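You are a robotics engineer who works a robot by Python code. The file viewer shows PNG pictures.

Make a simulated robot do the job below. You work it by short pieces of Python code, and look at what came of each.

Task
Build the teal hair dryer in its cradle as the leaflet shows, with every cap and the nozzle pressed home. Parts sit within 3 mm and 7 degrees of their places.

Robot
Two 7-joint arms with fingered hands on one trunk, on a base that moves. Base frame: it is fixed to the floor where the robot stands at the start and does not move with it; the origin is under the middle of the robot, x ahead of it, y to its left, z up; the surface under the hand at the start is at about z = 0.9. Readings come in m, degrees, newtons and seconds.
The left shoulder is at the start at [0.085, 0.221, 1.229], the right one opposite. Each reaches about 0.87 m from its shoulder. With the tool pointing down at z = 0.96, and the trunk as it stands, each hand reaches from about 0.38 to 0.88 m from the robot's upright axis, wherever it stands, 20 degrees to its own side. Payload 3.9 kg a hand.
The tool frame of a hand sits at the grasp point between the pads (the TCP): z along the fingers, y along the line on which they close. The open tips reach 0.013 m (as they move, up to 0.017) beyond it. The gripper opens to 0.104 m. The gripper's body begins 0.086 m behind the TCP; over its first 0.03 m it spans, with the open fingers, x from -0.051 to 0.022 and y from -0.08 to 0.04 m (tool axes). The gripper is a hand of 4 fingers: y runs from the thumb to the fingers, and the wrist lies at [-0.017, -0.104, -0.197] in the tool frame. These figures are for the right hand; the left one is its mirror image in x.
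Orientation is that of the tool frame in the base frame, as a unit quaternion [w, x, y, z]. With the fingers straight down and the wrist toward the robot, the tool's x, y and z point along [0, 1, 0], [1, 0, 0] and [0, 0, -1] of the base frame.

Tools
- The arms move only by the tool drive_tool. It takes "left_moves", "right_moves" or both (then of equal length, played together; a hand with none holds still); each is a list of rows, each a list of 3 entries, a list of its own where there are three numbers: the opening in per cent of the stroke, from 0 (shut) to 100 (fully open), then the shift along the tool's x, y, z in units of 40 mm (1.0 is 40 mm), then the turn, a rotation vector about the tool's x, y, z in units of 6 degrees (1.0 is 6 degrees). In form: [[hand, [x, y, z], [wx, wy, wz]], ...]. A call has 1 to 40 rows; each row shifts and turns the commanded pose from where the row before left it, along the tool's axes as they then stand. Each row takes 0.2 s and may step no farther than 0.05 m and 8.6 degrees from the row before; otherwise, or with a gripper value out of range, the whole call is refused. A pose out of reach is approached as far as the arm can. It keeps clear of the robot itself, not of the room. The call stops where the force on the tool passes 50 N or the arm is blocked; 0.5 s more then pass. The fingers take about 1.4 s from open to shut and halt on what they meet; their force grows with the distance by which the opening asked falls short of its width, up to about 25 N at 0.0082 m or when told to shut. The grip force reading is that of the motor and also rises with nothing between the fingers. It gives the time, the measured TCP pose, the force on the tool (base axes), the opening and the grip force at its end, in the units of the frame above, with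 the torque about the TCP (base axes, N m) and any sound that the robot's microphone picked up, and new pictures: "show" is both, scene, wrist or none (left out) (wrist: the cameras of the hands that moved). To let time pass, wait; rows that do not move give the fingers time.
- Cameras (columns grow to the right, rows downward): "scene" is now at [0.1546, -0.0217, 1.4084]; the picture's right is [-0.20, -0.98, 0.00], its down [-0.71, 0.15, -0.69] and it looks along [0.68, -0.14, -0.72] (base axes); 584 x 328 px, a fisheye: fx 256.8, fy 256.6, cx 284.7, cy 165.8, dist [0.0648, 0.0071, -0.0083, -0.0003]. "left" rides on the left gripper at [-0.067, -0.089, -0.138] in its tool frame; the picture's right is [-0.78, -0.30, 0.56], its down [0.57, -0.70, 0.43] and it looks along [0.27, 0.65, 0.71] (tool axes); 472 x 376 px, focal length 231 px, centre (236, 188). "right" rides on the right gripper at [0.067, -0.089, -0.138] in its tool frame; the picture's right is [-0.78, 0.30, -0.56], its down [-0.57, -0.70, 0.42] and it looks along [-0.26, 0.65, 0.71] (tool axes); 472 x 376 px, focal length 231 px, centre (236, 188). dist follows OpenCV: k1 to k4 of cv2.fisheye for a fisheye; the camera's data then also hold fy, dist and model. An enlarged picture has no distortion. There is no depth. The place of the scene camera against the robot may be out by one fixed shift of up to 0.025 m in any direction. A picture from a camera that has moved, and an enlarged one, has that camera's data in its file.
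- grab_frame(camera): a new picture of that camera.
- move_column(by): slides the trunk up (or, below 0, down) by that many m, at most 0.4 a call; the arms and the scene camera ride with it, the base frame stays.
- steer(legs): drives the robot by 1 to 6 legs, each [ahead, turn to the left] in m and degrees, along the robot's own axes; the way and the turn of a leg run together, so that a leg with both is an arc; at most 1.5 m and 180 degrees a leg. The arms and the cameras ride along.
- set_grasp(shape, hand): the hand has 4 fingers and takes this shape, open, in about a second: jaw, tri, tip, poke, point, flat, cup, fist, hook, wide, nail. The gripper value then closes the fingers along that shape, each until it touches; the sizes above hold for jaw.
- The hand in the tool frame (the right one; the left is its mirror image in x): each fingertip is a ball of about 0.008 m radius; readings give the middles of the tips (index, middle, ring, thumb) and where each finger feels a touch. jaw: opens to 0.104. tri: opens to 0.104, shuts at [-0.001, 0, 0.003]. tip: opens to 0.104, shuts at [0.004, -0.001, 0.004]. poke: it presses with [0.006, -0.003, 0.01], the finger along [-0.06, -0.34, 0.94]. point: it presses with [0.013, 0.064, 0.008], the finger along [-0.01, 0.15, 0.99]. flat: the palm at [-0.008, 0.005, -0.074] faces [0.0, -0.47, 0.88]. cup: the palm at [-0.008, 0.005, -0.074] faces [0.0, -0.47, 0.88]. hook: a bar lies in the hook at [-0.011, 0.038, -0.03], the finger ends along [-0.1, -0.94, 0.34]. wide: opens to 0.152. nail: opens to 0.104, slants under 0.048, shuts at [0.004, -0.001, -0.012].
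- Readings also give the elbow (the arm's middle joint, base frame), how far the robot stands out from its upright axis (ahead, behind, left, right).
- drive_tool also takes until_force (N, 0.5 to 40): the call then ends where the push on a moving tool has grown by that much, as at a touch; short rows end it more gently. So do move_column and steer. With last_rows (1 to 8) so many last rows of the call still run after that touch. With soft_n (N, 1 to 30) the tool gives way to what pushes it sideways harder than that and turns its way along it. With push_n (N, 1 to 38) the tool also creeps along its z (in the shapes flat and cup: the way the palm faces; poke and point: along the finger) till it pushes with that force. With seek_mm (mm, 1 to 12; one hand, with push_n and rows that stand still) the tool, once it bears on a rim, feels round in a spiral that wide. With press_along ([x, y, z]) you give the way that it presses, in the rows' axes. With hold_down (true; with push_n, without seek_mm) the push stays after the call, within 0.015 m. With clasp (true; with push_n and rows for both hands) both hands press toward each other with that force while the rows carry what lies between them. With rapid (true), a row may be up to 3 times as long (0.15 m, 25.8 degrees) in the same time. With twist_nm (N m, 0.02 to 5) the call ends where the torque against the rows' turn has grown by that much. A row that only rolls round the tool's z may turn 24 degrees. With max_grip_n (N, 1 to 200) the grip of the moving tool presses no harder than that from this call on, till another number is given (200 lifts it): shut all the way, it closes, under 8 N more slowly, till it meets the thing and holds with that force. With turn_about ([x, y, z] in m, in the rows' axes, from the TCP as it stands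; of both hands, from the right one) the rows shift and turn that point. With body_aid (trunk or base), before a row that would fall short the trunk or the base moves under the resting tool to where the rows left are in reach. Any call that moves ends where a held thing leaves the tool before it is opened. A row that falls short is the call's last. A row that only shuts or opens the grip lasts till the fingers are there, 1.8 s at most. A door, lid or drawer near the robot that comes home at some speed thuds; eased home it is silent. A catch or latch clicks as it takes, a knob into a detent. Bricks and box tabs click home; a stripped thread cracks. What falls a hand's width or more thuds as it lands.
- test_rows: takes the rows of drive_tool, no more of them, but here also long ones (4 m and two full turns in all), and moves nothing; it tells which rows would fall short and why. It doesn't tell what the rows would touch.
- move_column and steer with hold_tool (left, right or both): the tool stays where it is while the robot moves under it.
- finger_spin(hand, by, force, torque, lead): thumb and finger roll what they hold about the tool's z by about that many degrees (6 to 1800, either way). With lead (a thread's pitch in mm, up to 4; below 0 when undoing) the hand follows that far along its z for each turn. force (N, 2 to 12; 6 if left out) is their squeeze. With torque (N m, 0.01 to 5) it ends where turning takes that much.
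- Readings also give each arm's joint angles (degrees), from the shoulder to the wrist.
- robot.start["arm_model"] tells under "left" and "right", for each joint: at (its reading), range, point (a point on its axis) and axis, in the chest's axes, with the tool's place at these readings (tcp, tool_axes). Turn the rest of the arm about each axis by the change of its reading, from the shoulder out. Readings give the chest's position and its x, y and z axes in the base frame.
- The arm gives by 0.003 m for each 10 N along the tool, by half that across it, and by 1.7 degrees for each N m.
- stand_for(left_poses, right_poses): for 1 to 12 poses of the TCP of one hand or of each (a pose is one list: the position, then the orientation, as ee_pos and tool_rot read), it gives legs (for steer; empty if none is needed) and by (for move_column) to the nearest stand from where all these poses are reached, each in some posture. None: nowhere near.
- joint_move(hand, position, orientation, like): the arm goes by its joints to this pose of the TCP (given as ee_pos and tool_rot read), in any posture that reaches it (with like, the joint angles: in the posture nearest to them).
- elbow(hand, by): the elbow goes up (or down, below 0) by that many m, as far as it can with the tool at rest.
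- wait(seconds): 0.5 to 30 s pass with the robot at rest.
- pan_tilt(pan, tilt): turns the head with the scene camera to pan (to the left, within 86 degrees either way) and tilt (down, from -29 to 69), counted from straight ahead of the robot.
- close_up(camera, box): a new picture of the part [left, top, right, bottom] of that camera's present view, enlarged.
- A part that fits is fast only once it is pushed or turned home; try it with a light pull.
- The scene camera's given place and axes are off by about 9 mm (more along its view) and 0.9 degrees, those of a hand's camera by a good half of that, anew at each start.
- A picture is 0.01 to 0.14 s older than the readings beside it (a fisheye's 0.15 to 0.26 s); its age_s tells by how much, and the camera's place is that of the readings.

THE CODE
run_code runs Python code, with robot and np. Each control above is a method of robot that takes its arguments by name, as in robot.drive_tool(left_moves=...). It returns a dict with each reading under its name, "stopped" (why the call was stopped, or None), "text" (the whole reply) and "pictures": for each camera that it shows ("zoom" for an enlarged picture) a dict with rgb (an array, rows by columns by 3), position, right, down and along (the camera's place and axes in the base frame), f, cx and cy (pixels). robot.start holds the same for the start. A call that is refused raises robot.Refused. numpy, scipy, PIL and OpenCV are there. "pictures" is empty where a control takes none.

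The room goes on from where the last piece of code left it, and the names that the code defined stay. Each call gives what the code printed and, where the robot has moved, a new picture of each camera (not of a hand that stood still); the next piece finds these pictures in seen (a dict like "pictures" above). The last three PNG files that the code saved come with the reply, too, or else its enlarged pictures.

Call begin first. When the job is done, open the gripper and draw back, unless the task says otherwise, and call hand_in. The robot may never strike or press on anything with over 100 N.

Request:
begin()

```text
The code runs in /workdir/runs/start0.
clock: 0.0
left_ee_pos: [0.5591, 0.2378, 1.2148]
left_tool_rot: [0.0, 0.707, 0.708, -0.001]
left_contact_force: [-0.4, 0.1, 0.4]
left_moment: [0.02, 0.02, 0.01]
left_width: 0.1035
left_finger_force: 0.1
left_shape: jaw
left_fingertips: [[-0.0122, 0.0588, 0.0032], [0.0108, 0.0594, 0.0034], [0.0352, 0.0599, -0.0001], [0.0002, -0.0603, 0.0012]]
left_joint angles: [48.7, 47.0, -7.6, 119.3, 50.3, -115.1, 40.8]
left_elbow: [0.2953, 0.398, 1.1318]
right_ee_pos: [0.5391, -0.2805, 1.2114]
right_tool_rot: [0.0, 0.708, 0.707, 0.0]
right_contact_force: [0.1, 1.3, 0.7]
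right_moment: [-0.01, 0.02, 0.02]
right_width: 0.1037
right_finger_force: 0.2
right_shape: jaw
right_fingertips: [[0.012, 0.0586, 0.0036], [-0.0111, 0.0596, 0.004], [-0.0355, 0.0593, -0.0001], [0.0002, -0.0601, 0.0012]]
right_joint angles: [44.9, 85.1, -15.1, 124.6, 78.3, -87.7, 48.5]
right_elbow: [0.1863, -0.4915, 1.2471]
trunk travel left (down, up): [-0.675, 0.265]
robot x, y, heading: [-0.0009, 0.0001, 0.3]
stands out: [0.636, 0.242, 0.476, 0.564]
chest position: [-0.0001, 0.0006, 1.2217]
chest axes: [[1.0, 0.0, -0.0002], [0.0, 1.0, 0.0], [0.0002, 0.0, 1.0]]
head pan, tilt: [-11.8, 46.2]
at 0 s; pictures: scene, right, left
```

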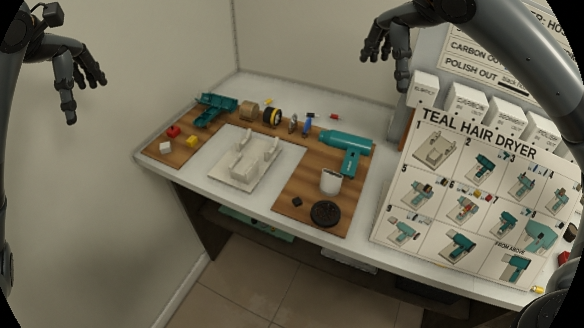

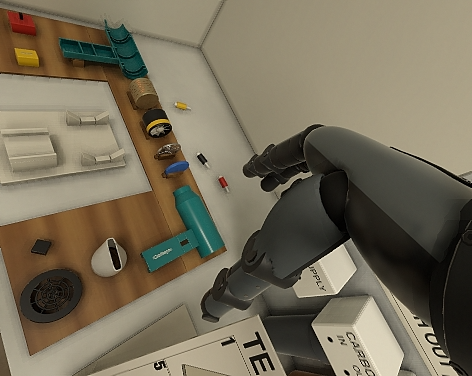

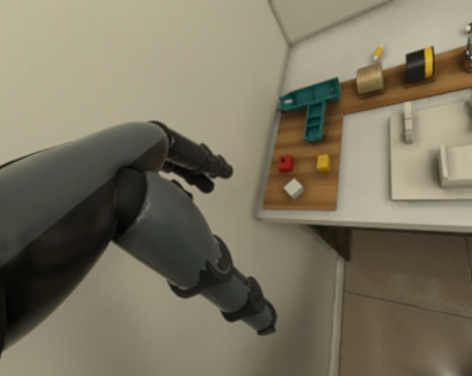

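```python
print(robot.start.keys())
import time
print(robot.start['arm_model'])
from PIL import Image
def save(p,name,scale=1):
    im=Image.fromarray(p['rgb'])
    if scale!=1: im=im.resize((int(im.width*scale),int(im.height*scale)),Image.LANCZOS)
    im.save(name)
r=robot.close_up(camera='scene',box=[370,100,584,300])
print(r['text'])
p=r['pictures']['zoom'];print(p['rgb'].shape,{k:v for k,v in p.items() if k!='rgb'})
save(p,'a.png')
r=robot.close_up(camera='scene',box=[130,70,390,250])
save(r['pictures']['zoom'],'b.png')
```

```text
dict_keys(['stopped', 'text', 'clock', 'left_ee_pos', 'left_tool_rot', 'left_contact_force', 'left_moment', 'left_width', 'left_finger_force', 'left_shape', 'left_fingertips', 'left_joint angles', 'left_elbow', 'right_ee_pos', 'right_tool_rot', 'right_contact_force', 'right_moment', 'right_width', 'right_finger_force', 'right_shape', 'right_fingertips', 'right_joint angles', 'right_elbow', 'trunk travel left (down, up)', 'robot x, y, heading', 'stands out', 'chest position', 'chest axes', 'head pan, tilt', 'pictures', 'arm_model'])
{'left': {'at': [48.74, 46.95, -7.56, 119.33, 50.3, -115.13, 40.8], 'range': [[-66.0, 170.0], [-23.0, 147.0], [-147.0, 147.0], [2.0, 144.0], [-164.0, 164.0], [-115.0, 115.0], [-172.0, 172.0]], 'point': [[0.0698, 0.1536, 0.0001], [0.0852, 0.221, 0.0068], [0.1418, 0.2768, -0.028], [0.2949, 0.3977, -0.09], [0.354, 0.3453, -0.0091], [0.454, 0.2549, 0.1892], [0.4871, 0.2549, 0.1453]], 'axis': [[0.0001, -0.9553, -0.2955], [0.6594, -0.2221, 0.7182], [-0.6526, -0.6435, 0.4001], [0.2833, -0.697, -0.6587], [-0.293, 0.5911, -0.7515], [-0.5216, -0.7575, -0.3925], [-0.601, -0.0002, 0.7992]], 'slides': [False, False, False, False, False, False, False], 'tcp': [0.5583, 0.2381, -0.0074], 'tool_axes': [[-0.0008, 1.0, -0.0004],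 [1.0, 0.0008, -0.001], [-0.001, -0.0004, -1.0]]}, 'right': {'at': [44.93, 85.1, -15.13, 124.63, 78.3, -87.73, 48.53], 'range': [[-66.0, 170.0], [-23.0, 147.0], [-147.0, 147.0], [2.0, 144.0], [-164.0, 164.0], [-115.0, 115.0], [-172.0, 172.0]], 'point': [[0.0698, -0.1535, 0.0001], [0.0843, -0.2212, 0.0058], [0.1073, -0.3049, 0.0075], [0.1865, -0.4927, 0.0251], [0.2677, -0.4305, 0.0733], [0.4325, -0.2976, 0.186], [0.4656, -0.2976, 0.1421]], 'axis': [[-0.0001, -0.9553, 0.2955], [-0.7079, -0.2087, -0.6748], [0.2656, -0.9639, 0.0195], [-0.447, -0.1052, 0.8883], [0.5519, 0.7491, 0.3664], [0.5987, -0.6618, 0.4512], [0.6019, 0.0001, -0.7986]], 'slides': [False, False, False, False, False, False, False], 'tcp': [0.5369, -0.2808, -0.0105], 'tool_axes': [[-0.0006, 1.0, -0.0003], [1.0, 0.0006, 0.0001], [0.0001, -0.0003, -1.0]]}}
0.88 times; it has an f, cx and cy of its own
(584, 584, 3) {'position': array([ 0.1546, -0.0217,  1.4084]), 'right': array([-0.204, -0.979,  0.   ]), 'down': array([-0.7063,  0.1472, -0.6924]), 'along': array([ 0.6778, -0.1413, -0.7215]), 'f': 226.5, 'cx': 98.1, 'cy': 98.1, 'age_s': 0.206}
at 0 s; pictures: a.png, b.png
```

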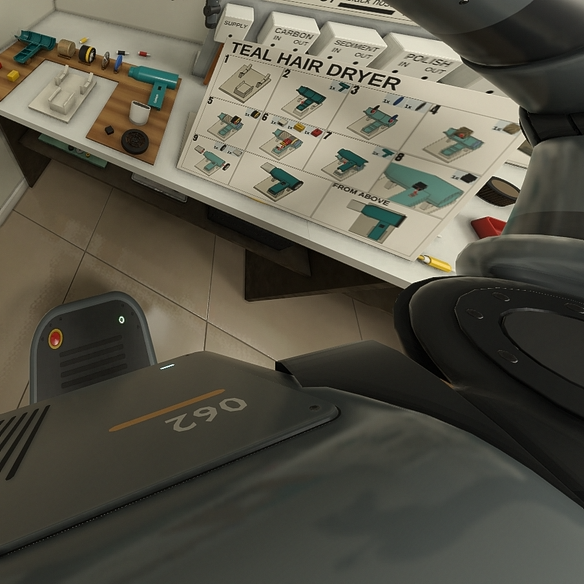

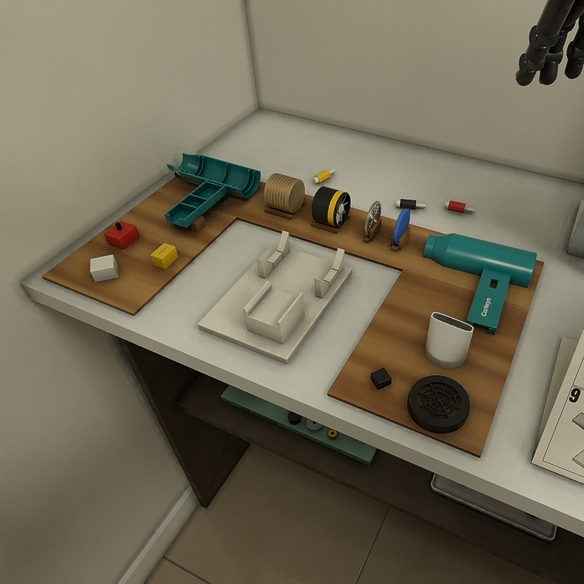

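```python
r=robot.pan_tilt(pan=-45,tilt=42)
print(r['text'])
p=r['pictures']['scene'];save(p,'a.png',2)
```

```text
clock: 1.4
left_ee_pos: [0.5591, 0.2378, 1.2148]
left_tool_rot: [0.0, 0.707, 0.708, -0.001]
left_contact_force: [1.2, 0.6, 0.7]
left_moment: [-0.03, 0.01, 0.02]
left_width: 0.1035
left_finger_force: 0.2
left_shape: jaw
left_fingertips: [[-0.0122, 0.0588, 0.0032], [0.0108, 0.0594, 0.0034], [0.0352, 0.0599, -0.0001], [0.0002, -0.0603, 0.0012]]
left_joint angles: [48.7, 47.0, -7.6, 119.3, 50.3, -115.1, 40.8]
left_elbow: [0.2953, 0.398, 1.1318]
right_ee_pos: [0.539, -0.2805, 1.2114]
right_tool_rot: [0.0, 0.708, 0.707, 0.0]
right_contact_force: [0.0, -0.2, 0.1]
right_moment: [-0.01, 0.01, 0.01]
right_width: 0.1037
right_finger_force: 0.1
right_shape: jaw
right_fingertips: [[0.012, 0.0586, 0.0036], [-0.0111, 0.0596, 0.004], [-0.0355, 0.0593, -0.0001], [0.0002, -0.0601, 0.0012]]
right_joint angles: [44.9, 85.1, -15.1, 124.6, 78.3, -87.7, 48.5]
right_elbow: [0.1863, -0.4915, 1.2471]
trunk travel left (down, up): [-0.675, 0.265]
robot x, y, heading: [-0.0009, 0.0001, 0.3]
stands out: [0.636, 0.242, 0.476, 0.564]
chest position: [-0.0001, 0.0006, 1.2217]
chest axes: [[1.0, 0.0, -0.0002], [0.0, 1.0, 0.0], [0.0002, 0.0, 1.0]]
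head pan, tilt: [-45.0, 42.0]
at 1 s; pictures: scene, a.png
```

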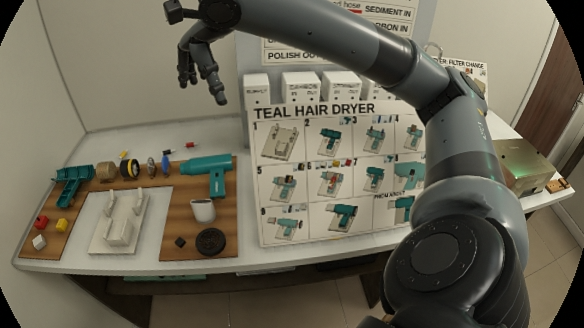

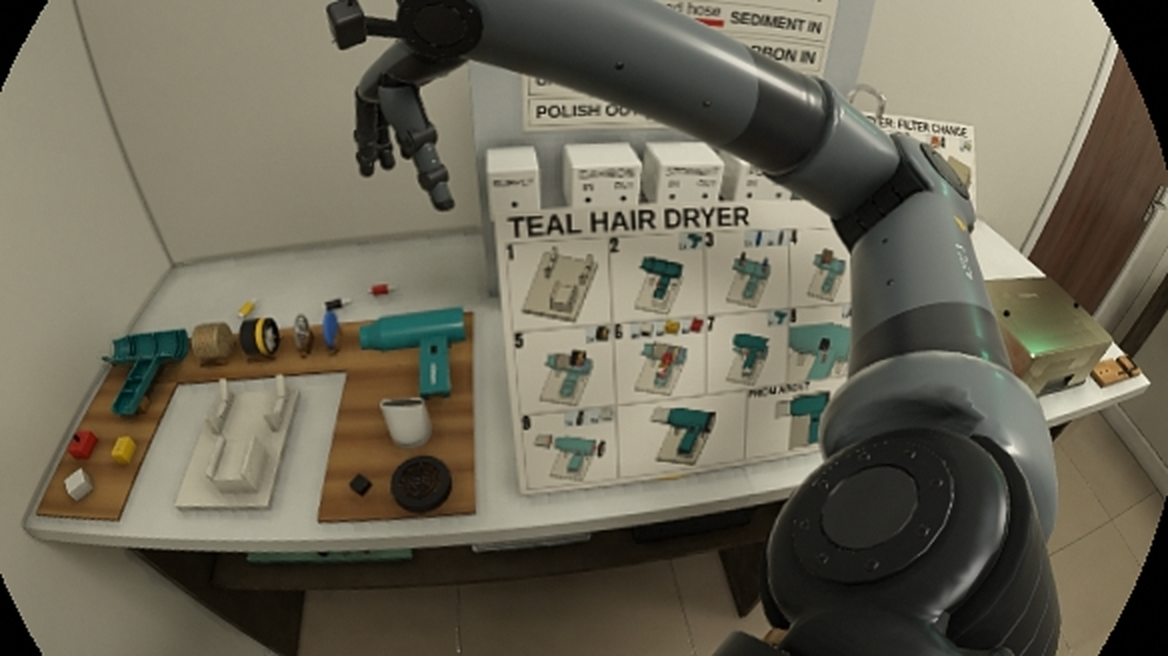

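```python
for i,b in enumerate([[245,105,345,205],[320,105,420,205],[255,160,355,260]]):
    r=robot.close_up(camera='scene',box=b)
    print(r['text'])
    save(r['pictures']['zoom'],f'z{i}.png',1.6)
```

```text
5.68 times; it has an f, cx and cy of its own
5.15 times; it has an f, cx and cy of its own
5.52 times; it has an f, cx and cy of its own
at 1 s; pictures: z0.png, z1.png, z2.png
```

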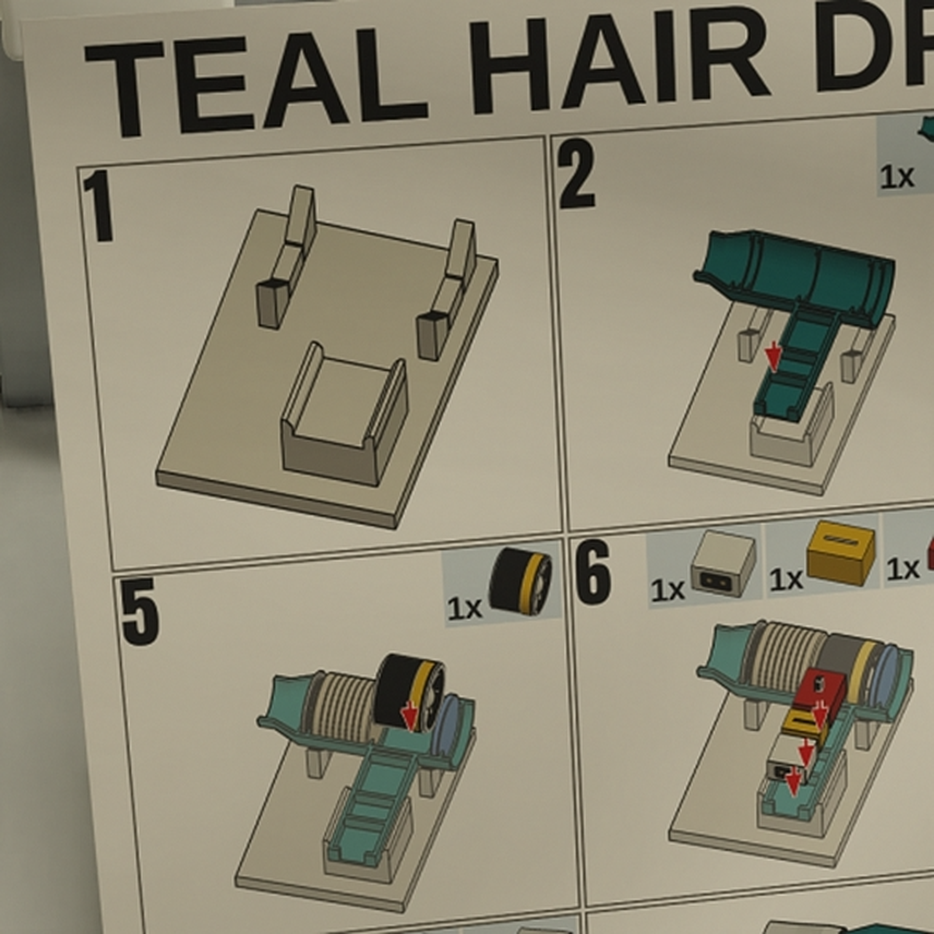

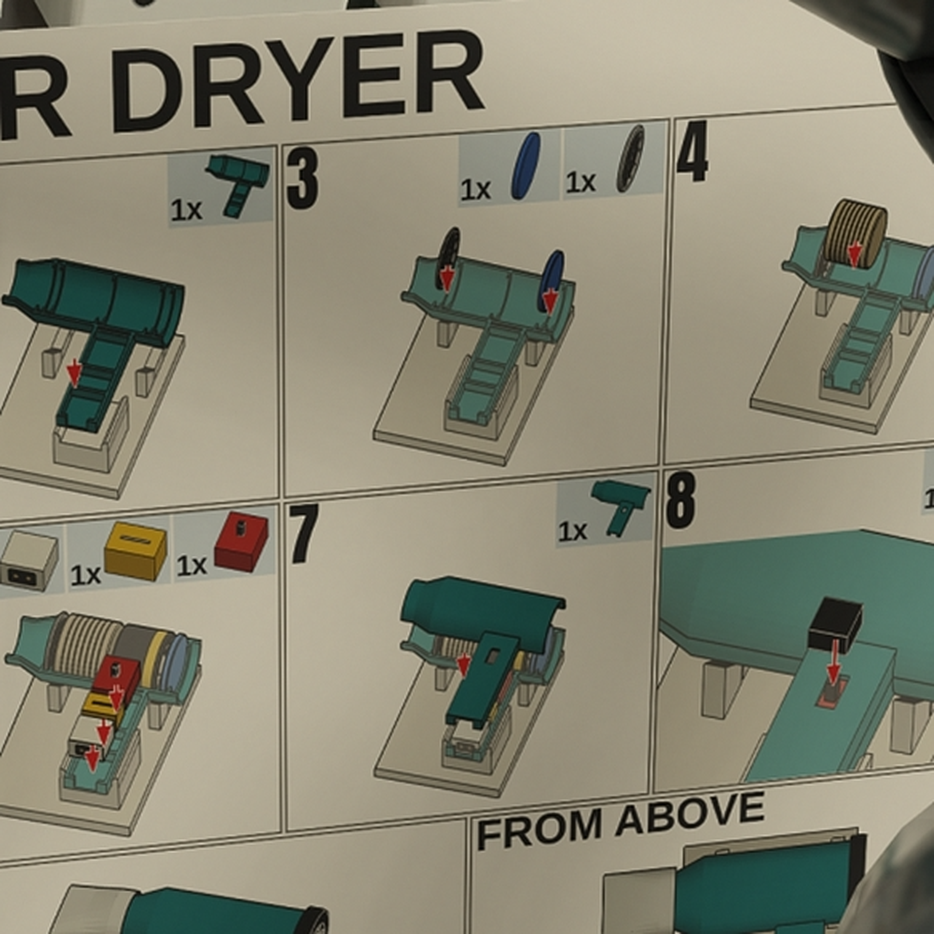

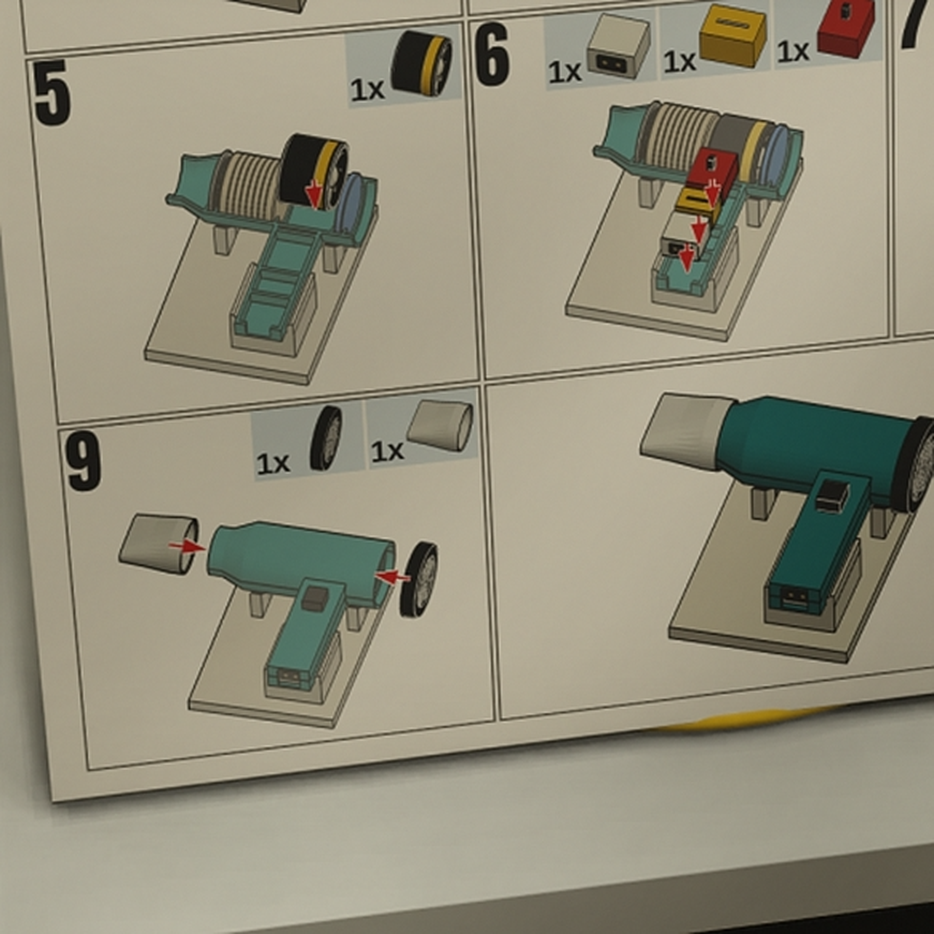

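```python
r=robot.pan_tilt(pan=-20,tilt=42)
save(r['pictures']['scene'],'a.png',2)
for i,b in enumerate([[395,110,520,235],[420,170,545,295]]):
    r=robot.close_up(camera='scene',box=b)
    print(r['text'])
    save(r['pictures']['zoom'],f'z{i}.png',1.6)
```

```text
2.94 times; it has an f, cx and cy of its own
2.22 times; it has an f, cx and cy of its own
at 3 s; pictures: scene, a.png, z0.png, z1.png
```

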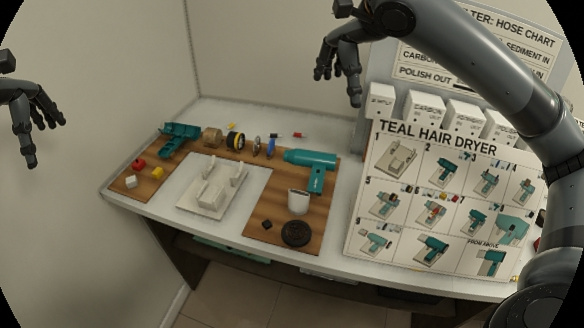

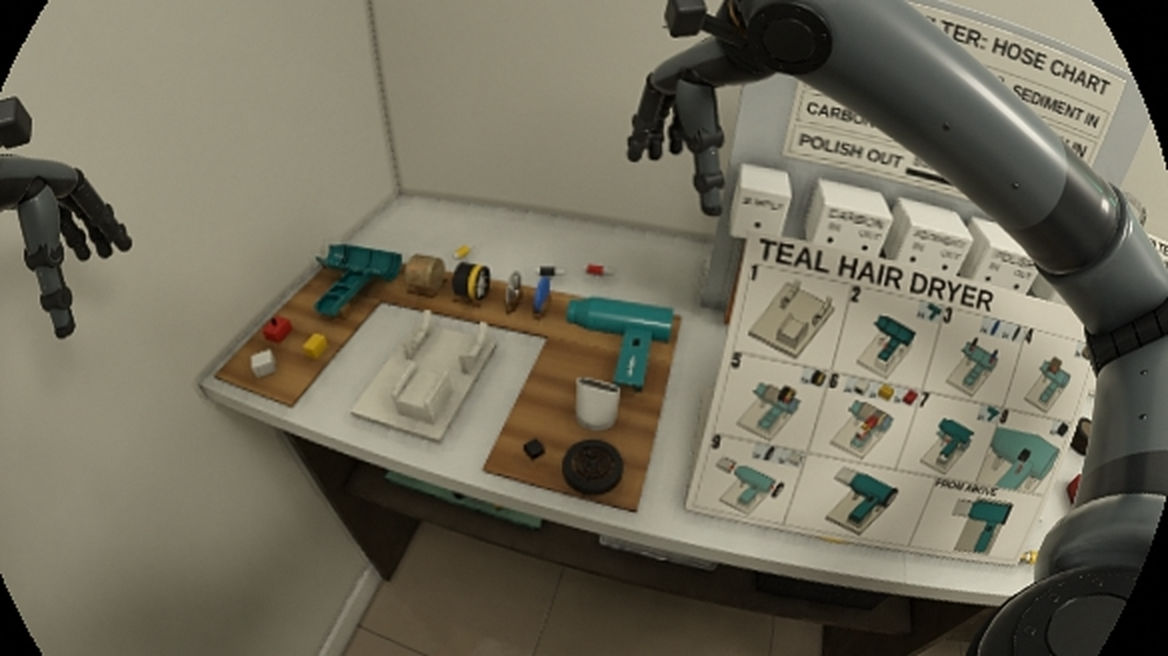

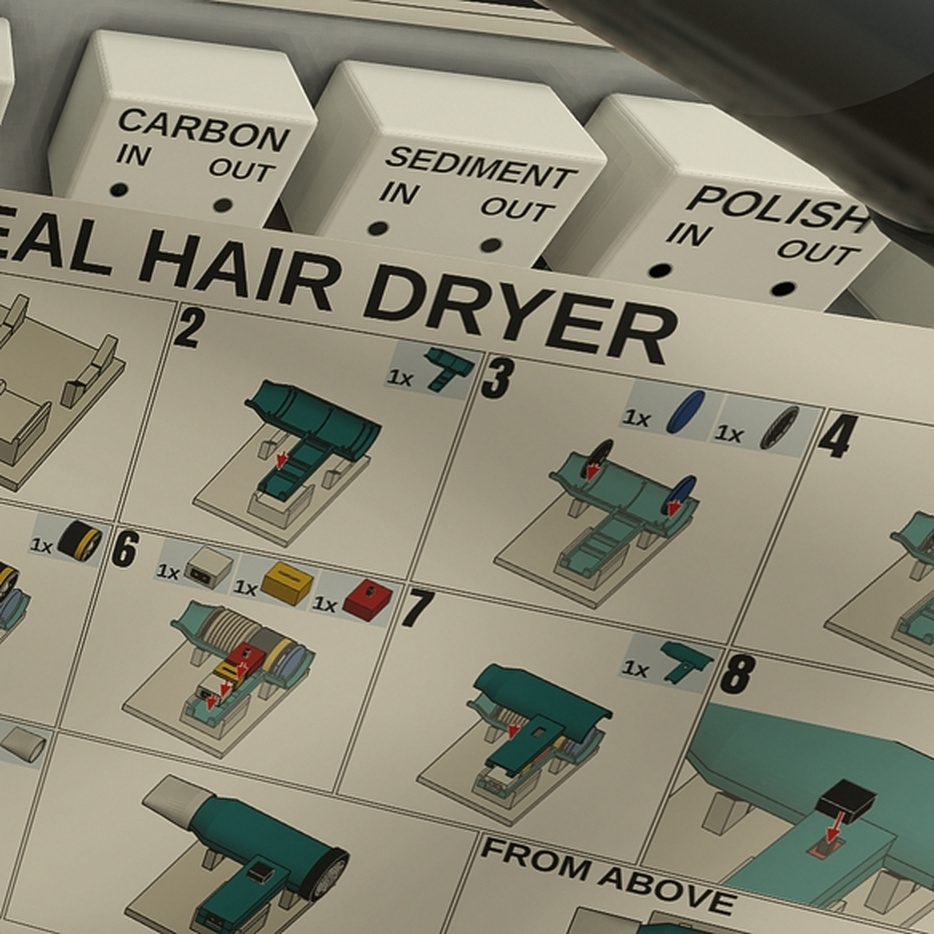

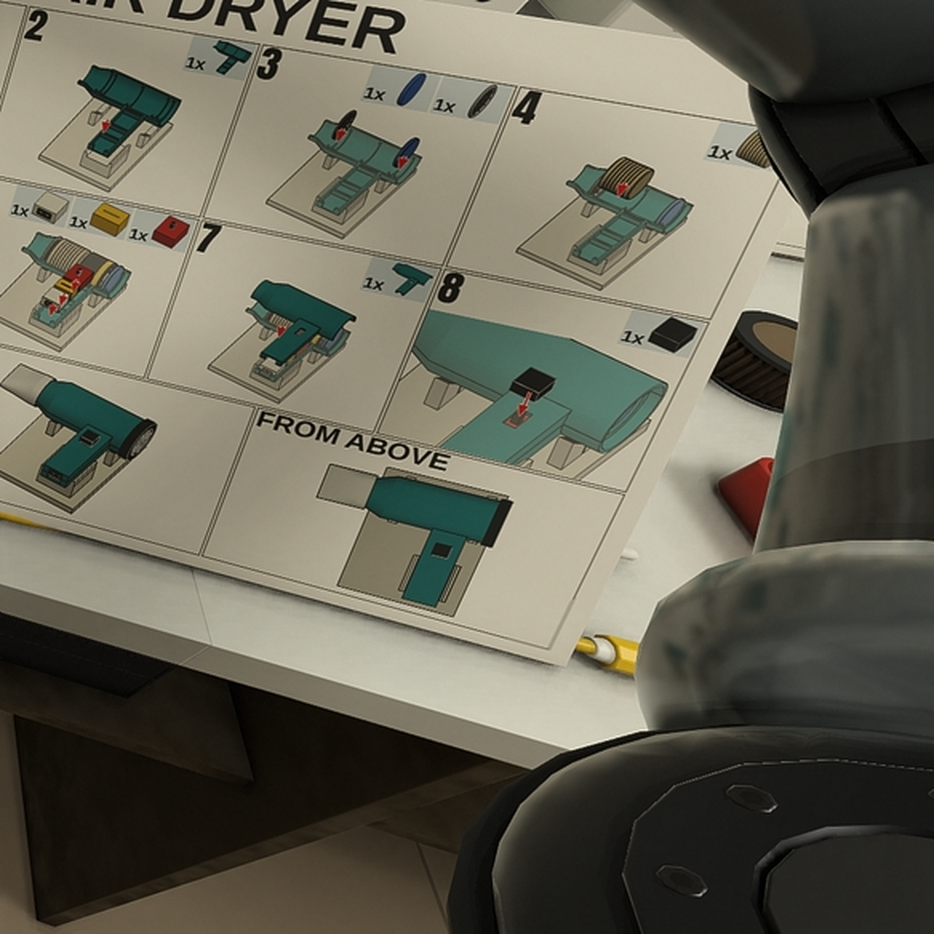

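```python
r=robot.pan_tilt(pan=0,tilt=46)
save(r['pictures']['scene'],'a.png',2)
print({k:v for k,v in r['pictures']['scene'].items() if k!='rgb'})
```

```text
{'position': array([ 1.5710e-01, -1.0000e-04,  1.4088e+00]), 'right': array([-1.e-03, -1.e+00, -1.e-04]), 'down': array([-0.7191,  0.0008, -0.6949]), 'along': array([ 6.949e-01, -7.000e-04, -7.191e-01]), 'f': 256.8, 'cx': 284.7, 'cy': 165.8, 'fy': 256.6, 'dist': array([ 0.0648,  0.0071, -0.0083, -0.0003]), 'model': 'fisheye', 'age_s': 0.206}
at 4 s; pictures: scene, a.png
```

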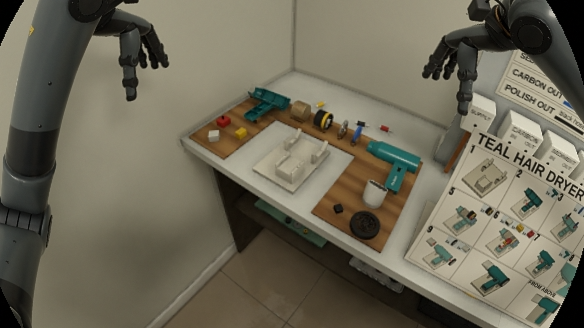

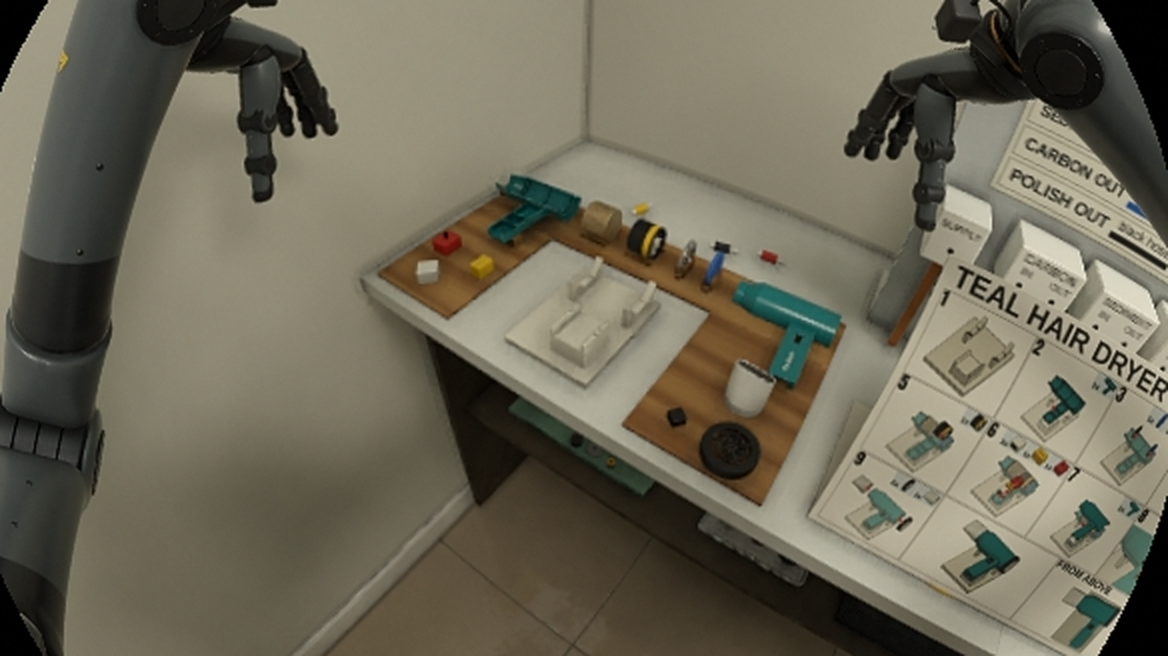

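```python
import cv2
from scipy.spatial.transform import Rotation as Rot
np.set_printoptions(precision=4,suppress=True,linewidth=150)
def ray(p,u,v):
    if p.get('model')=='fisheye':
        K=np.array([[p['f'],0,p['cx']],[0,p['fy'],p['cy']],[0,0,1]])
        xy=cv2.fisheye.undistortPoints(np.array([[[u,v]]],float),K,np.array(p['dist']))[0,0]
    else: xy=np.array([(u-p['cx'])/p['f'],(v-p['cy'])/p['f']])
    d=xy[0]*np.array(p['right'])+xy[1]*np.array(p['down'])+np.array(p['along'])
    return d/np.linalg.norm(d)
def onz(p,u,v,z):
    d=ray(p,u,v);o=np.array(p['position']);return o+d*(z-o[2])/d[2]
def proj(p,X):
    X=np.atleast_2d(X)-np.array(p['position'])
    c=np.stack([X@p['right'],X@p['down'],X@p['along']],1)
    if p.get('model')=='fisheye':
        K=np.array([[p['f'],0,p['cx']],[0,p['fy'],p['cy']],[0,0,1]])
        return cv2.fisheye.projectPoints(c[None].astype(float),np.zeros(3),np.zeros(3),K,np.array(p['dist']))[0][0]
    return np.stack([p['cx']+p['f']*c[:,0]/c[:,2],p['cy']+p['f']*c[:,1]/c[:,2]],1)
def tri(obs):
    A=np.zeros((3,3));b=np.zeros(3)
    for p,u,v in obs:
        d=ray(p,u,v);M=np.eye(3)-np.outer(d,d);A+=M;b+=M@np.array(p['position'])
    X=np.linalg.solve(A,b)
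    return X,[float(np.linalg.norm(np.cross(X-np.array(p['position']),ray(p,u,v)))) for p,u,v in obs]
S0=r['pictures']['scene']
for n,(u,v) in dict(tabFL=(362,278),tabBL=(588,140),tabF2=(880,608),tabB2=(893,260),cradleFL=(505,337),cradleFR=(586,381),cradleBR=(660,308),matFR=(762,503),matBR=(844,326),matFL=(378,274),lower=(540,205),upper=(790,315),noz=(748,400),cap=(730,450)).items():
    print(n,onz(S0,u/2,v/2,0.9))
for i,b in enumerate([[185,75,295,185],[275,75,385,185],[325,135,435,245]]):
    r=robot.close_up(camera='scene',box=b)
    print(r['text'])
    save(r['pictures']['zoom'],f'z{i}.png',1.6)
```

```text
tabFL [0.7697 0.3346 0.9   ]
tabBL [ 1.2596 -0.0439  0.9   ]
tabF2 [ 0.2534 -0.3192  0.9   ]
tabB2 [ 0.8306 -0.5932  0.9   ]
cradleFL [0.6386 0.0876 0.9   ]
cradleFR [ 0.5619 -0.0215  0.9   ]
cradleBR [ 0.6964 -0.1325  0.9   ]
matFR [ 0.3867 -0.2118  0.9   ]
matBR [ 0.6601 -0.4152  0.9   ]
matFL [0.7789 0.3092 0.9   ]
lower [0.9749 0.0535 0.9   ]
upper [ 0.6831 -0.3314  0.9   ]
noz [ 0.5284 -0.2259  0.9   ]
cap [ 0.4566 -0.1875  0.9   ]
4.93 times; it has an f, cx and cy of its own
4.93 times; it has an f, cx and cy of its own
4.50 times; it has an f, cx and cy of its own
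at 4 s; pictures: z0.png, z1.png, z2.png
```

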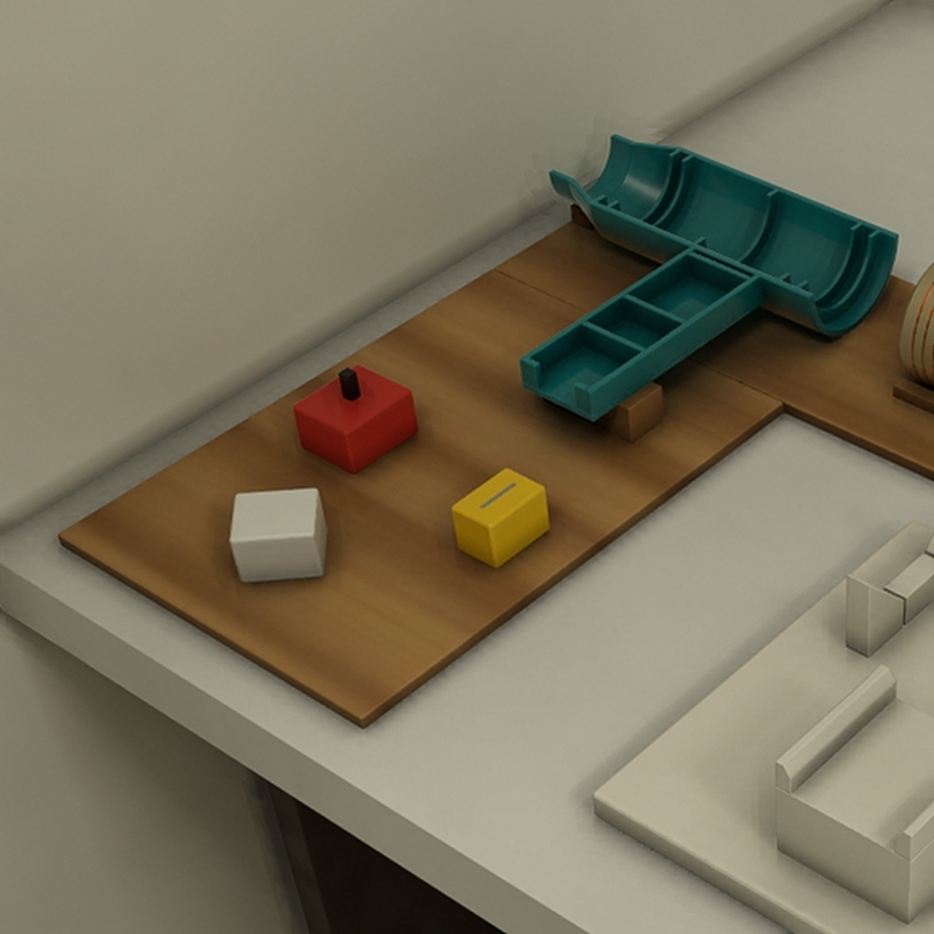

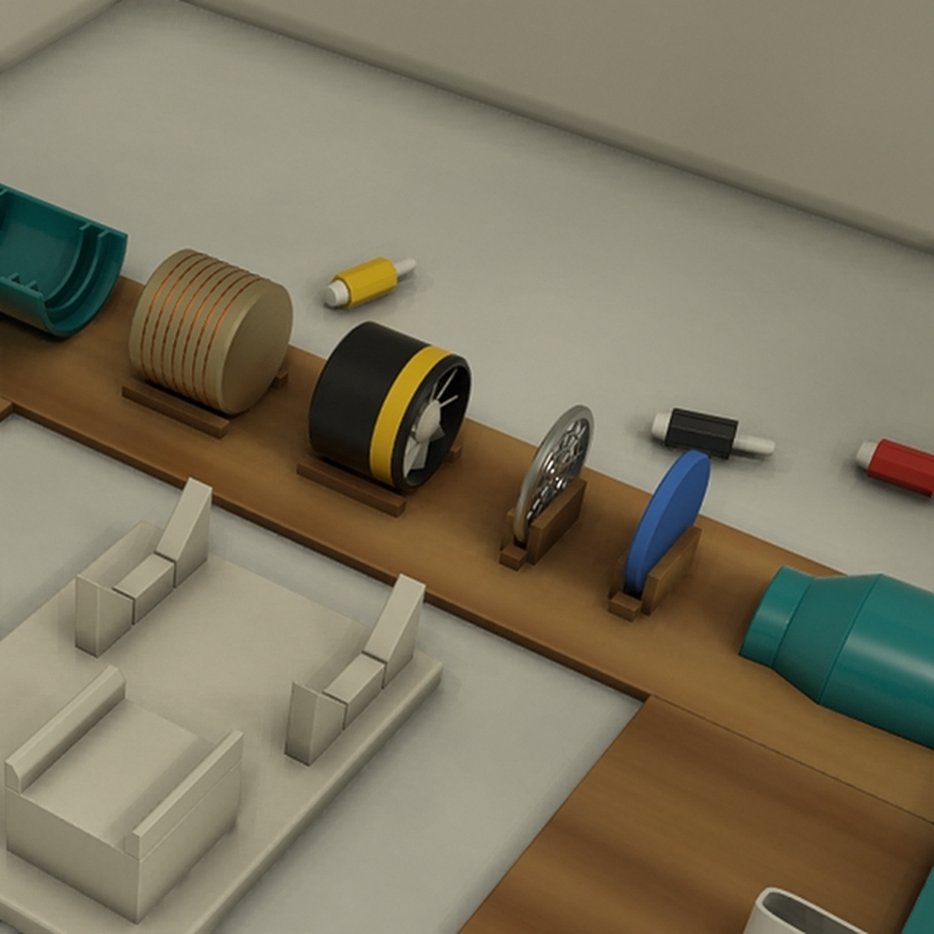

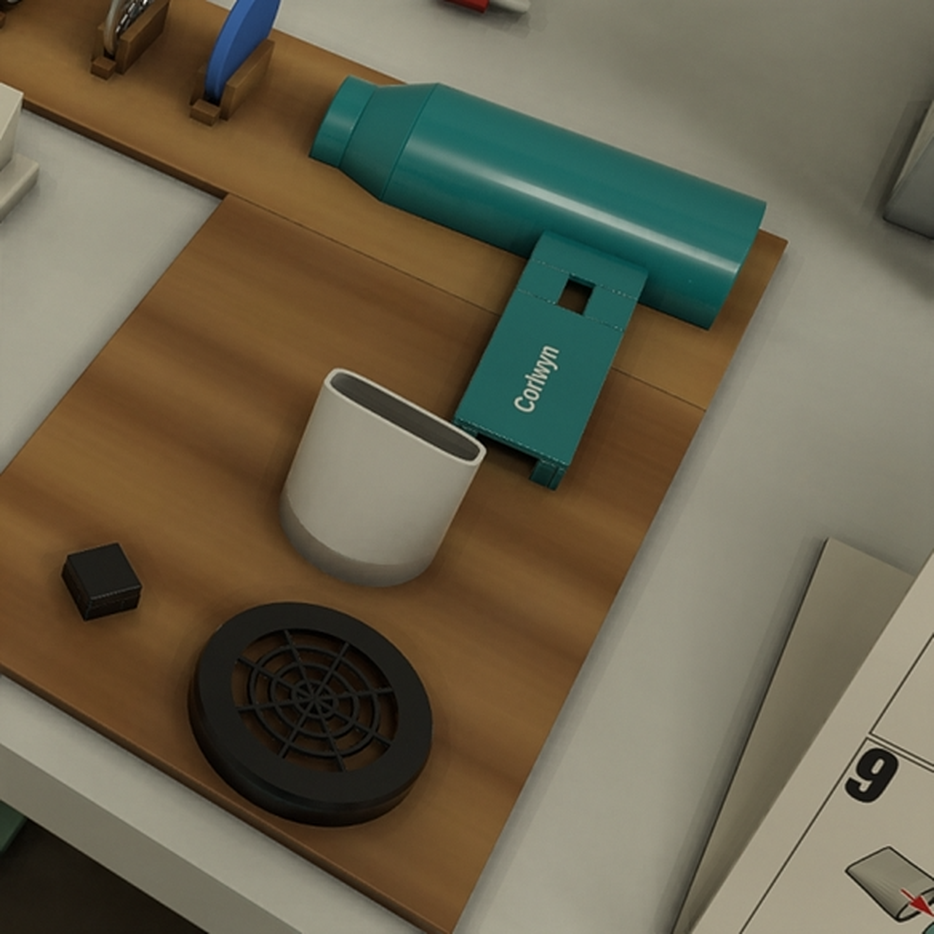

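```python
P=robot.start['pictures']
for k in P: print(k,{a:b for a,b in P[k].items() if a!='rgb'})
print(tri([(S0,762/2,503/2),(P['right'],30,355)]))
print(tri([(S0,378/2,274/2),(P['left'],263,207)]))
print(tri([(S0,505/2,337/2),(P['left'],391,198)]))
print(tri([(S0,588/2,140/2),(P['left'],291,45),(P['right'],201,47)]))
r=robot.close_up(camera='right',box=[0,0,260,260]);p=r['pictures']['zoom'];print(r['text'],p['rgb'].shape);save(p,'z0.png',2)
r=robot.close_up(camera='left',box=[250,50,420,220]);p=r['pictures']['zoom'];print(r['text'],p['rgb'].shape);save(p,'z1.png',2)
```

```text
scene {'position': array([ 0.1546, -0.0217,  1.4084]), 'right': array([-0.204, -0.979,  0.   ]), 'down': array([-0.7063,  0.1472, -0.6924]), 'along': array([ 0.6778, -0.1413, -0.7215]), 'f': 256.8, 'cx': 284.7, 'cy': 165.8, 'fy': 256.6, 'dist': array([ 0.0648,  0.0071, -0.0083, -0.0003]), 'model': 'fisheye', 'age_s': 0.206}
right {'position': array([ 0.4483, -0.2145,  1.3505]), 'right': array([ 0.2955, -0.7767,  0.5563]), 'down': array([-0.7024, -0.5713, -0.4246]), 'along': array([ 0.6476, -0.2652, -0.7143]), 'f': 231.2, 'cx': 236.0, 'cy': 188.0, 'age_s': 0.016}
left {'position': array([0.4701, 0.1698, 1.3518]), 'right': array([-0.2958, -0.7755, -0.5578]), 'down': array([-0.702 ,  0.5724, -0.4236]), 'along': array([ 0.6478,  0.2663, -0.7138]), 'f': 231.2, 'cx': 236.0, 'cy': 188.0, 'age_s': 0.036}
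(array([ 0.4042, -0.2166,  0.8723]), [0.008400639287537943, 0.008400639287537887])
(array([0.7635, 0.2943, 0.9162]), [0.006532006104875271, 0.006532006104875307])
(array([0.6346, 0.0825, 0.9088]), [0.005089962464429048, 0.005089962464428926])
(array([ 1.2874, -0.0477,  0.8928]), [0.005833884464164936, 0.011476698308488728, 0.01664892085881421])
1.45 times; it has an f, cx and cy of its own (376, 472, 3)
2.21 times; it has an f, cx and cy of its own (376, 472, 3)
at 4 s; pictures: z0.png, z1.png
```

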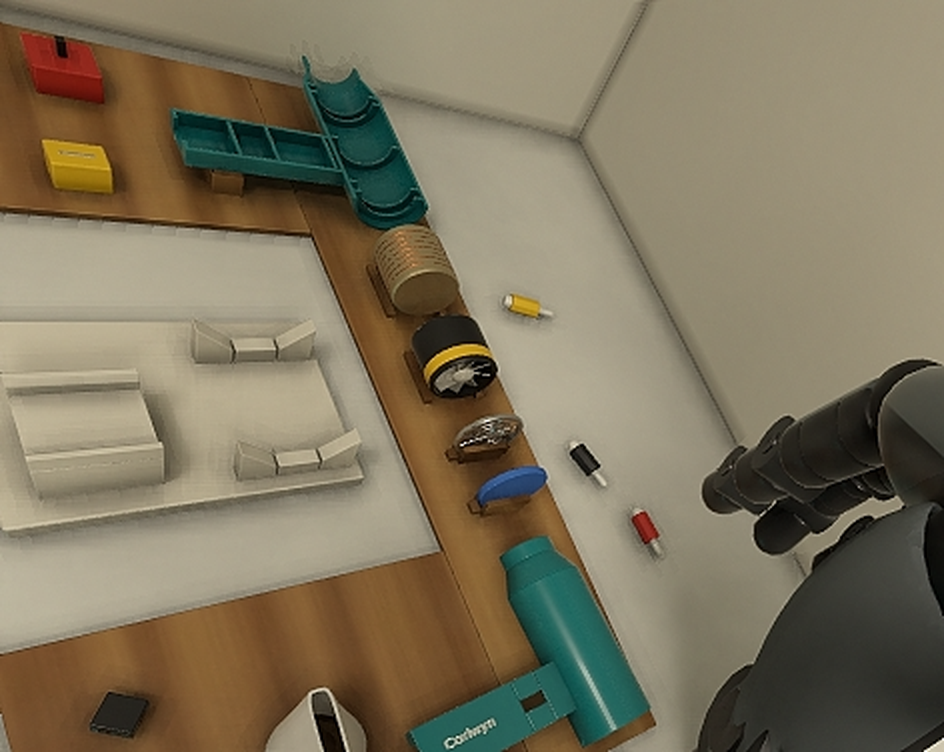

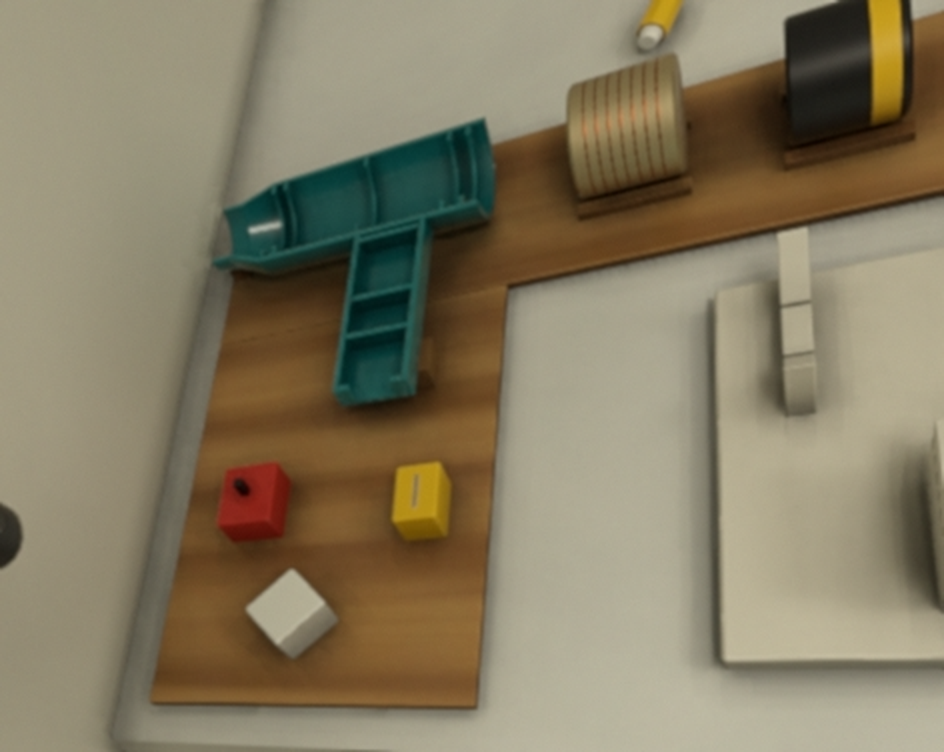

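```python
from scipy.spatial.transform import Slerp
TH=np.radians(-38.3)
def Rz(a): return Rot.from_euler('z',a,degrees=True).as_matrix()
def Rx(a): return Rot.from_euler('x',a,degrees=True).as_matrix()
def Ry(a): return Rot.from_euler('y',a,degrees=True).as_matrix()
RW=Rz(np.degrees(TH))   # table frame (u,v,z) -> base
def W(p): return np.asarray(p,float)@RW      # base->table
def B(p): return np.asarray(p,float)@RW.T    # table->base
def q2R(q): return Rot.from_quat([q[1],q[2],q[3],q[0]]).as_matrix()
def R2q(R):
    q=Rot.from_matrix(R).as_quat(); return [float(q[3]),float(q[0]),float(q[1]),float(q[2])]
D0=np.array([[0,1,0],[1,0,0],[0,0,-1.]]).T
def down(yaw): return Rz(yaw)@D0   # in table frame; yaw = direction of tool y from +u
ST={'last':dict(robot.start)}
GRIP={'left':100,'right':100}
def upd(r):
    ST['last']={**ST['last'],**{k:v for k,v in r.items() if k not in('pictures',)}}; return r
def pose(h):
    s=ST['last']; return W(s[h+'_ee_pos']),RW.T@q2R(s[h+'_tool_rot'])
def mkrows(p0,R0,p1,R1,g,step=0.02,dstep=5,n=None):
    ang=np.degrees(Rot.from_matrix(R0.T@R1).magnitude())
    if n is None: n=max(1,int(np.ceil(max(np.linalg.norm(p1-p0)/step,ang/dstep)-1e-9)))
    rv=Rot.from_matrix(R0.T@R1).as_rotvec()/n; dR=Rot.from_rotvec(rv).as_matrix()
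    rows=[];R=R0.copy()
    for i in range(n):
        rows.append([float(g),(R.T@(p1-p0)/n/0.04).tolist(),(np.degrees(rv)/6).tolist()]);R=R@dR
    return rows
def rep(h,r=None):
    s=ST['last'];p,R=pose(h)
    print(h,'p',p,'y',R[:,1].round(3),'z',R[:,2].round(3),'F',W(s[h+'_contact_force']).round(1),'w',s[h+'_width'],'gf',s[h+'_finger_force'],'elb',W(s[h+'_elbow']).round(3), 'STOP '+str(r['stopped']) if r is not None and r['stopped'] else '')
upd(robot.wait(seconds=0.5))
rep('right');rep('left')
p0,R0=pose('right')
rows=mkrows(p0,R0,np.array([0.52,0.2,1.15]),down(50),100)
print(robot.test_rows(right_moves=rows)['text'])
r=upd(robot.drive_tool(right_moves=rows));rep('right',r);print(r['text'])
```

```text
right p [0.5968 0.1139 1.2114] y [0.786 0.619 0.   ] z [ 0.  0. -1.] F [-0.5  0.1  0. ] w 0.1037 gf 0.0 elb [ 0.451 -0.27   1.247] 
left p [0.2914 0.5331 1.2148] y [ 0.784  0.621 -0.001] z [-0.    -0.002 -1.   ] F [-0.4  0.2  0.2] w 0.1035 gf 0.1 elb [-0.015  0.495  1.132] 
every row is in reach
right fingertips at the last pose, as now bent (base frame): [[0.585, -0.142, 1.147], [0.591, -0.164, 1.146], [0.595, -0.188, 1.15], [0.471, -0.178, 1.149]]
right p [0.5184 0.2023 1.1482] y [ 0.641  0.768 -0.006] z [-0.002 -0.006 -1.   ] F [0.3 0.5 1. ] w 0.1037 gf 0.0 elb [ 0.479 -0.214  1.209] 
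clock: 6.4
left_ee_pos: [0.5594, 0.2378, 1.2147]
left_tool_rot: [0.0, 0.706, 0.708, -0.001]
left_contact_force: [-0.3, -0.4, -0.4]
left_moment: [-0.02, 0.01, 0.01]
left_width: 0.1035
left_finger_force: 0.1
left_shape: jaw
left_fingertips: [[-0.0122, 0.0588, 0.0032], [0.0108, 0.0594, 0.0034], [0.0352, 0.0599, -0.0001], [0.0002, -0.0603, 0.0012]]
left_joint angles: [48.7, 47.0, -7.6, 119.3, 50.3, -115.1, 40.8]
left_elbow: [0.2953, 0.398, 1.1318]
right_ee_pos: [0.5322, -0.1625, 1.1482]
right_tool_rot: [-0.001, 0.63, 0.776, -0.003]
right_contact_force: [0.5, 0.2, 1.0]
right_moment: [-0.03, 0.03, -0.01]
right_width: 0.1037
right_finger_force: 0.0
right_shape: jaw
right_fingertips: [[0.012, 0.0586, 0.0036], [-0.0111, 0.0596, 0.004], [-0.0346, 0.0604, 0.0004], [0.0002, -0.0601, 0.0012]]
right_joint angles: [51.0, 71.2, -29.8, 131.7, 67.2, -86.8, 53.2]
right_elbow: [0.2434, -0.4654, 1.2089]
right joints allow a turn about the tool's z of: [150.0, -210.0]
trunk travel left (down, up): [-0.675, 0.265]
robot x, y, heading: [-0.0009, 0.0001, 0.3]
stands out: [0.636, 0.242, 0.476, 0.536]
chest position: [-0.0001, 0.0006, 1.2217]
chest axes: [[1.0, 0.0, -0.0002], [0.0, 1.0, 0.0], [0.0002, 0.0, 1.0]]
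head pan, tilt: [-0.1, 46.0]
at 6 s; pictures: scene, right
```

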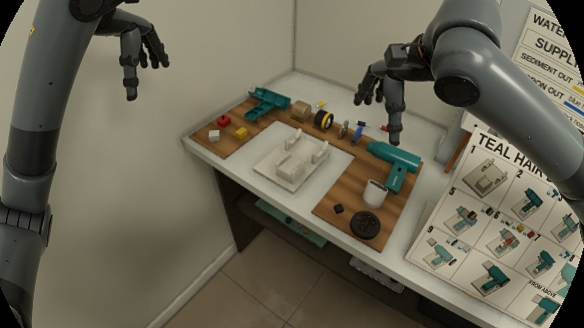

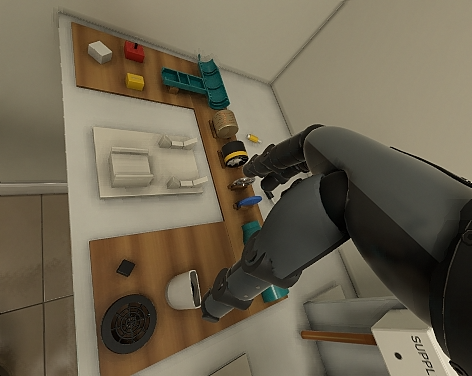

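```python
upd(robot.wait(seconds=1));rep('right')
r=upd(robot.drive_tool(right_moves=[[100,[0,0,0],[0,0,0]]]*2));rep('right',r)
for i in range(3):
    p0,R0=pose('right')
    r=upd(robot.drive_tool(right_moves=mkrows(p0,R0,np.array([0.52,0.2,1.15]),down(50),100)));rep('right',r)
upd(robot.wait(seconds=1));rep('right')
```

```text
right p [0.5186 0.2021 1.1483] y [ 0.641  0.768 -0.006] z [-0.004 -0.004 -1.   ] F [-0.2 -0.   0.7] w 0.1037 gf 0.0 elb [ 0.477 -0.213  1.207] 
right p [0.5186 0.2021 1.1483] y [ 0.641  0.768 -0.006] z [-0.004 -0.004 -1.   ] F [-0.4 -0.2 -0.9] w 0.1037 gf 0.0 elb [ 0.477 -0.213  1.207] 
right p [0.5189 0.1964 1.151 ] y [0.642 0.767 0.004] z [ 0.004  0.002 -1.   ] F [-0.5  0.8 -0.5] w 0.1037 gf 0.1 elb [ 0.479 -0.219  1.208] 
right p [0.5216 0.2022 1.1511] y [0.642 0.767 0.004] z [ 0.004  0.002 -1.   ] F [-0.   0.5 -0.5] w 0.1037 gf 0.1 elb [ 0.479 -0.213  1.206] 
right p [0.5191 0.199  1.1486] y [ 0.648  0.761 -0.006] z [-0.004 -0.004 -1.   ] F [ 0.4  0.2 -0.7] w 0.1037 gf 0.0 elb [ 0.48  -0.215  1.205] 
right p [0.519  0.1991 1.1484] y [ 0.648  0.761 -0.006] z [-0.004 -0.004 -1.   ] F [0.5 0.  0.3] w 0.1037 gf 0.0 elb [ 0.48  -0.215  1.205]
at 11 s; pictures: scene
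```

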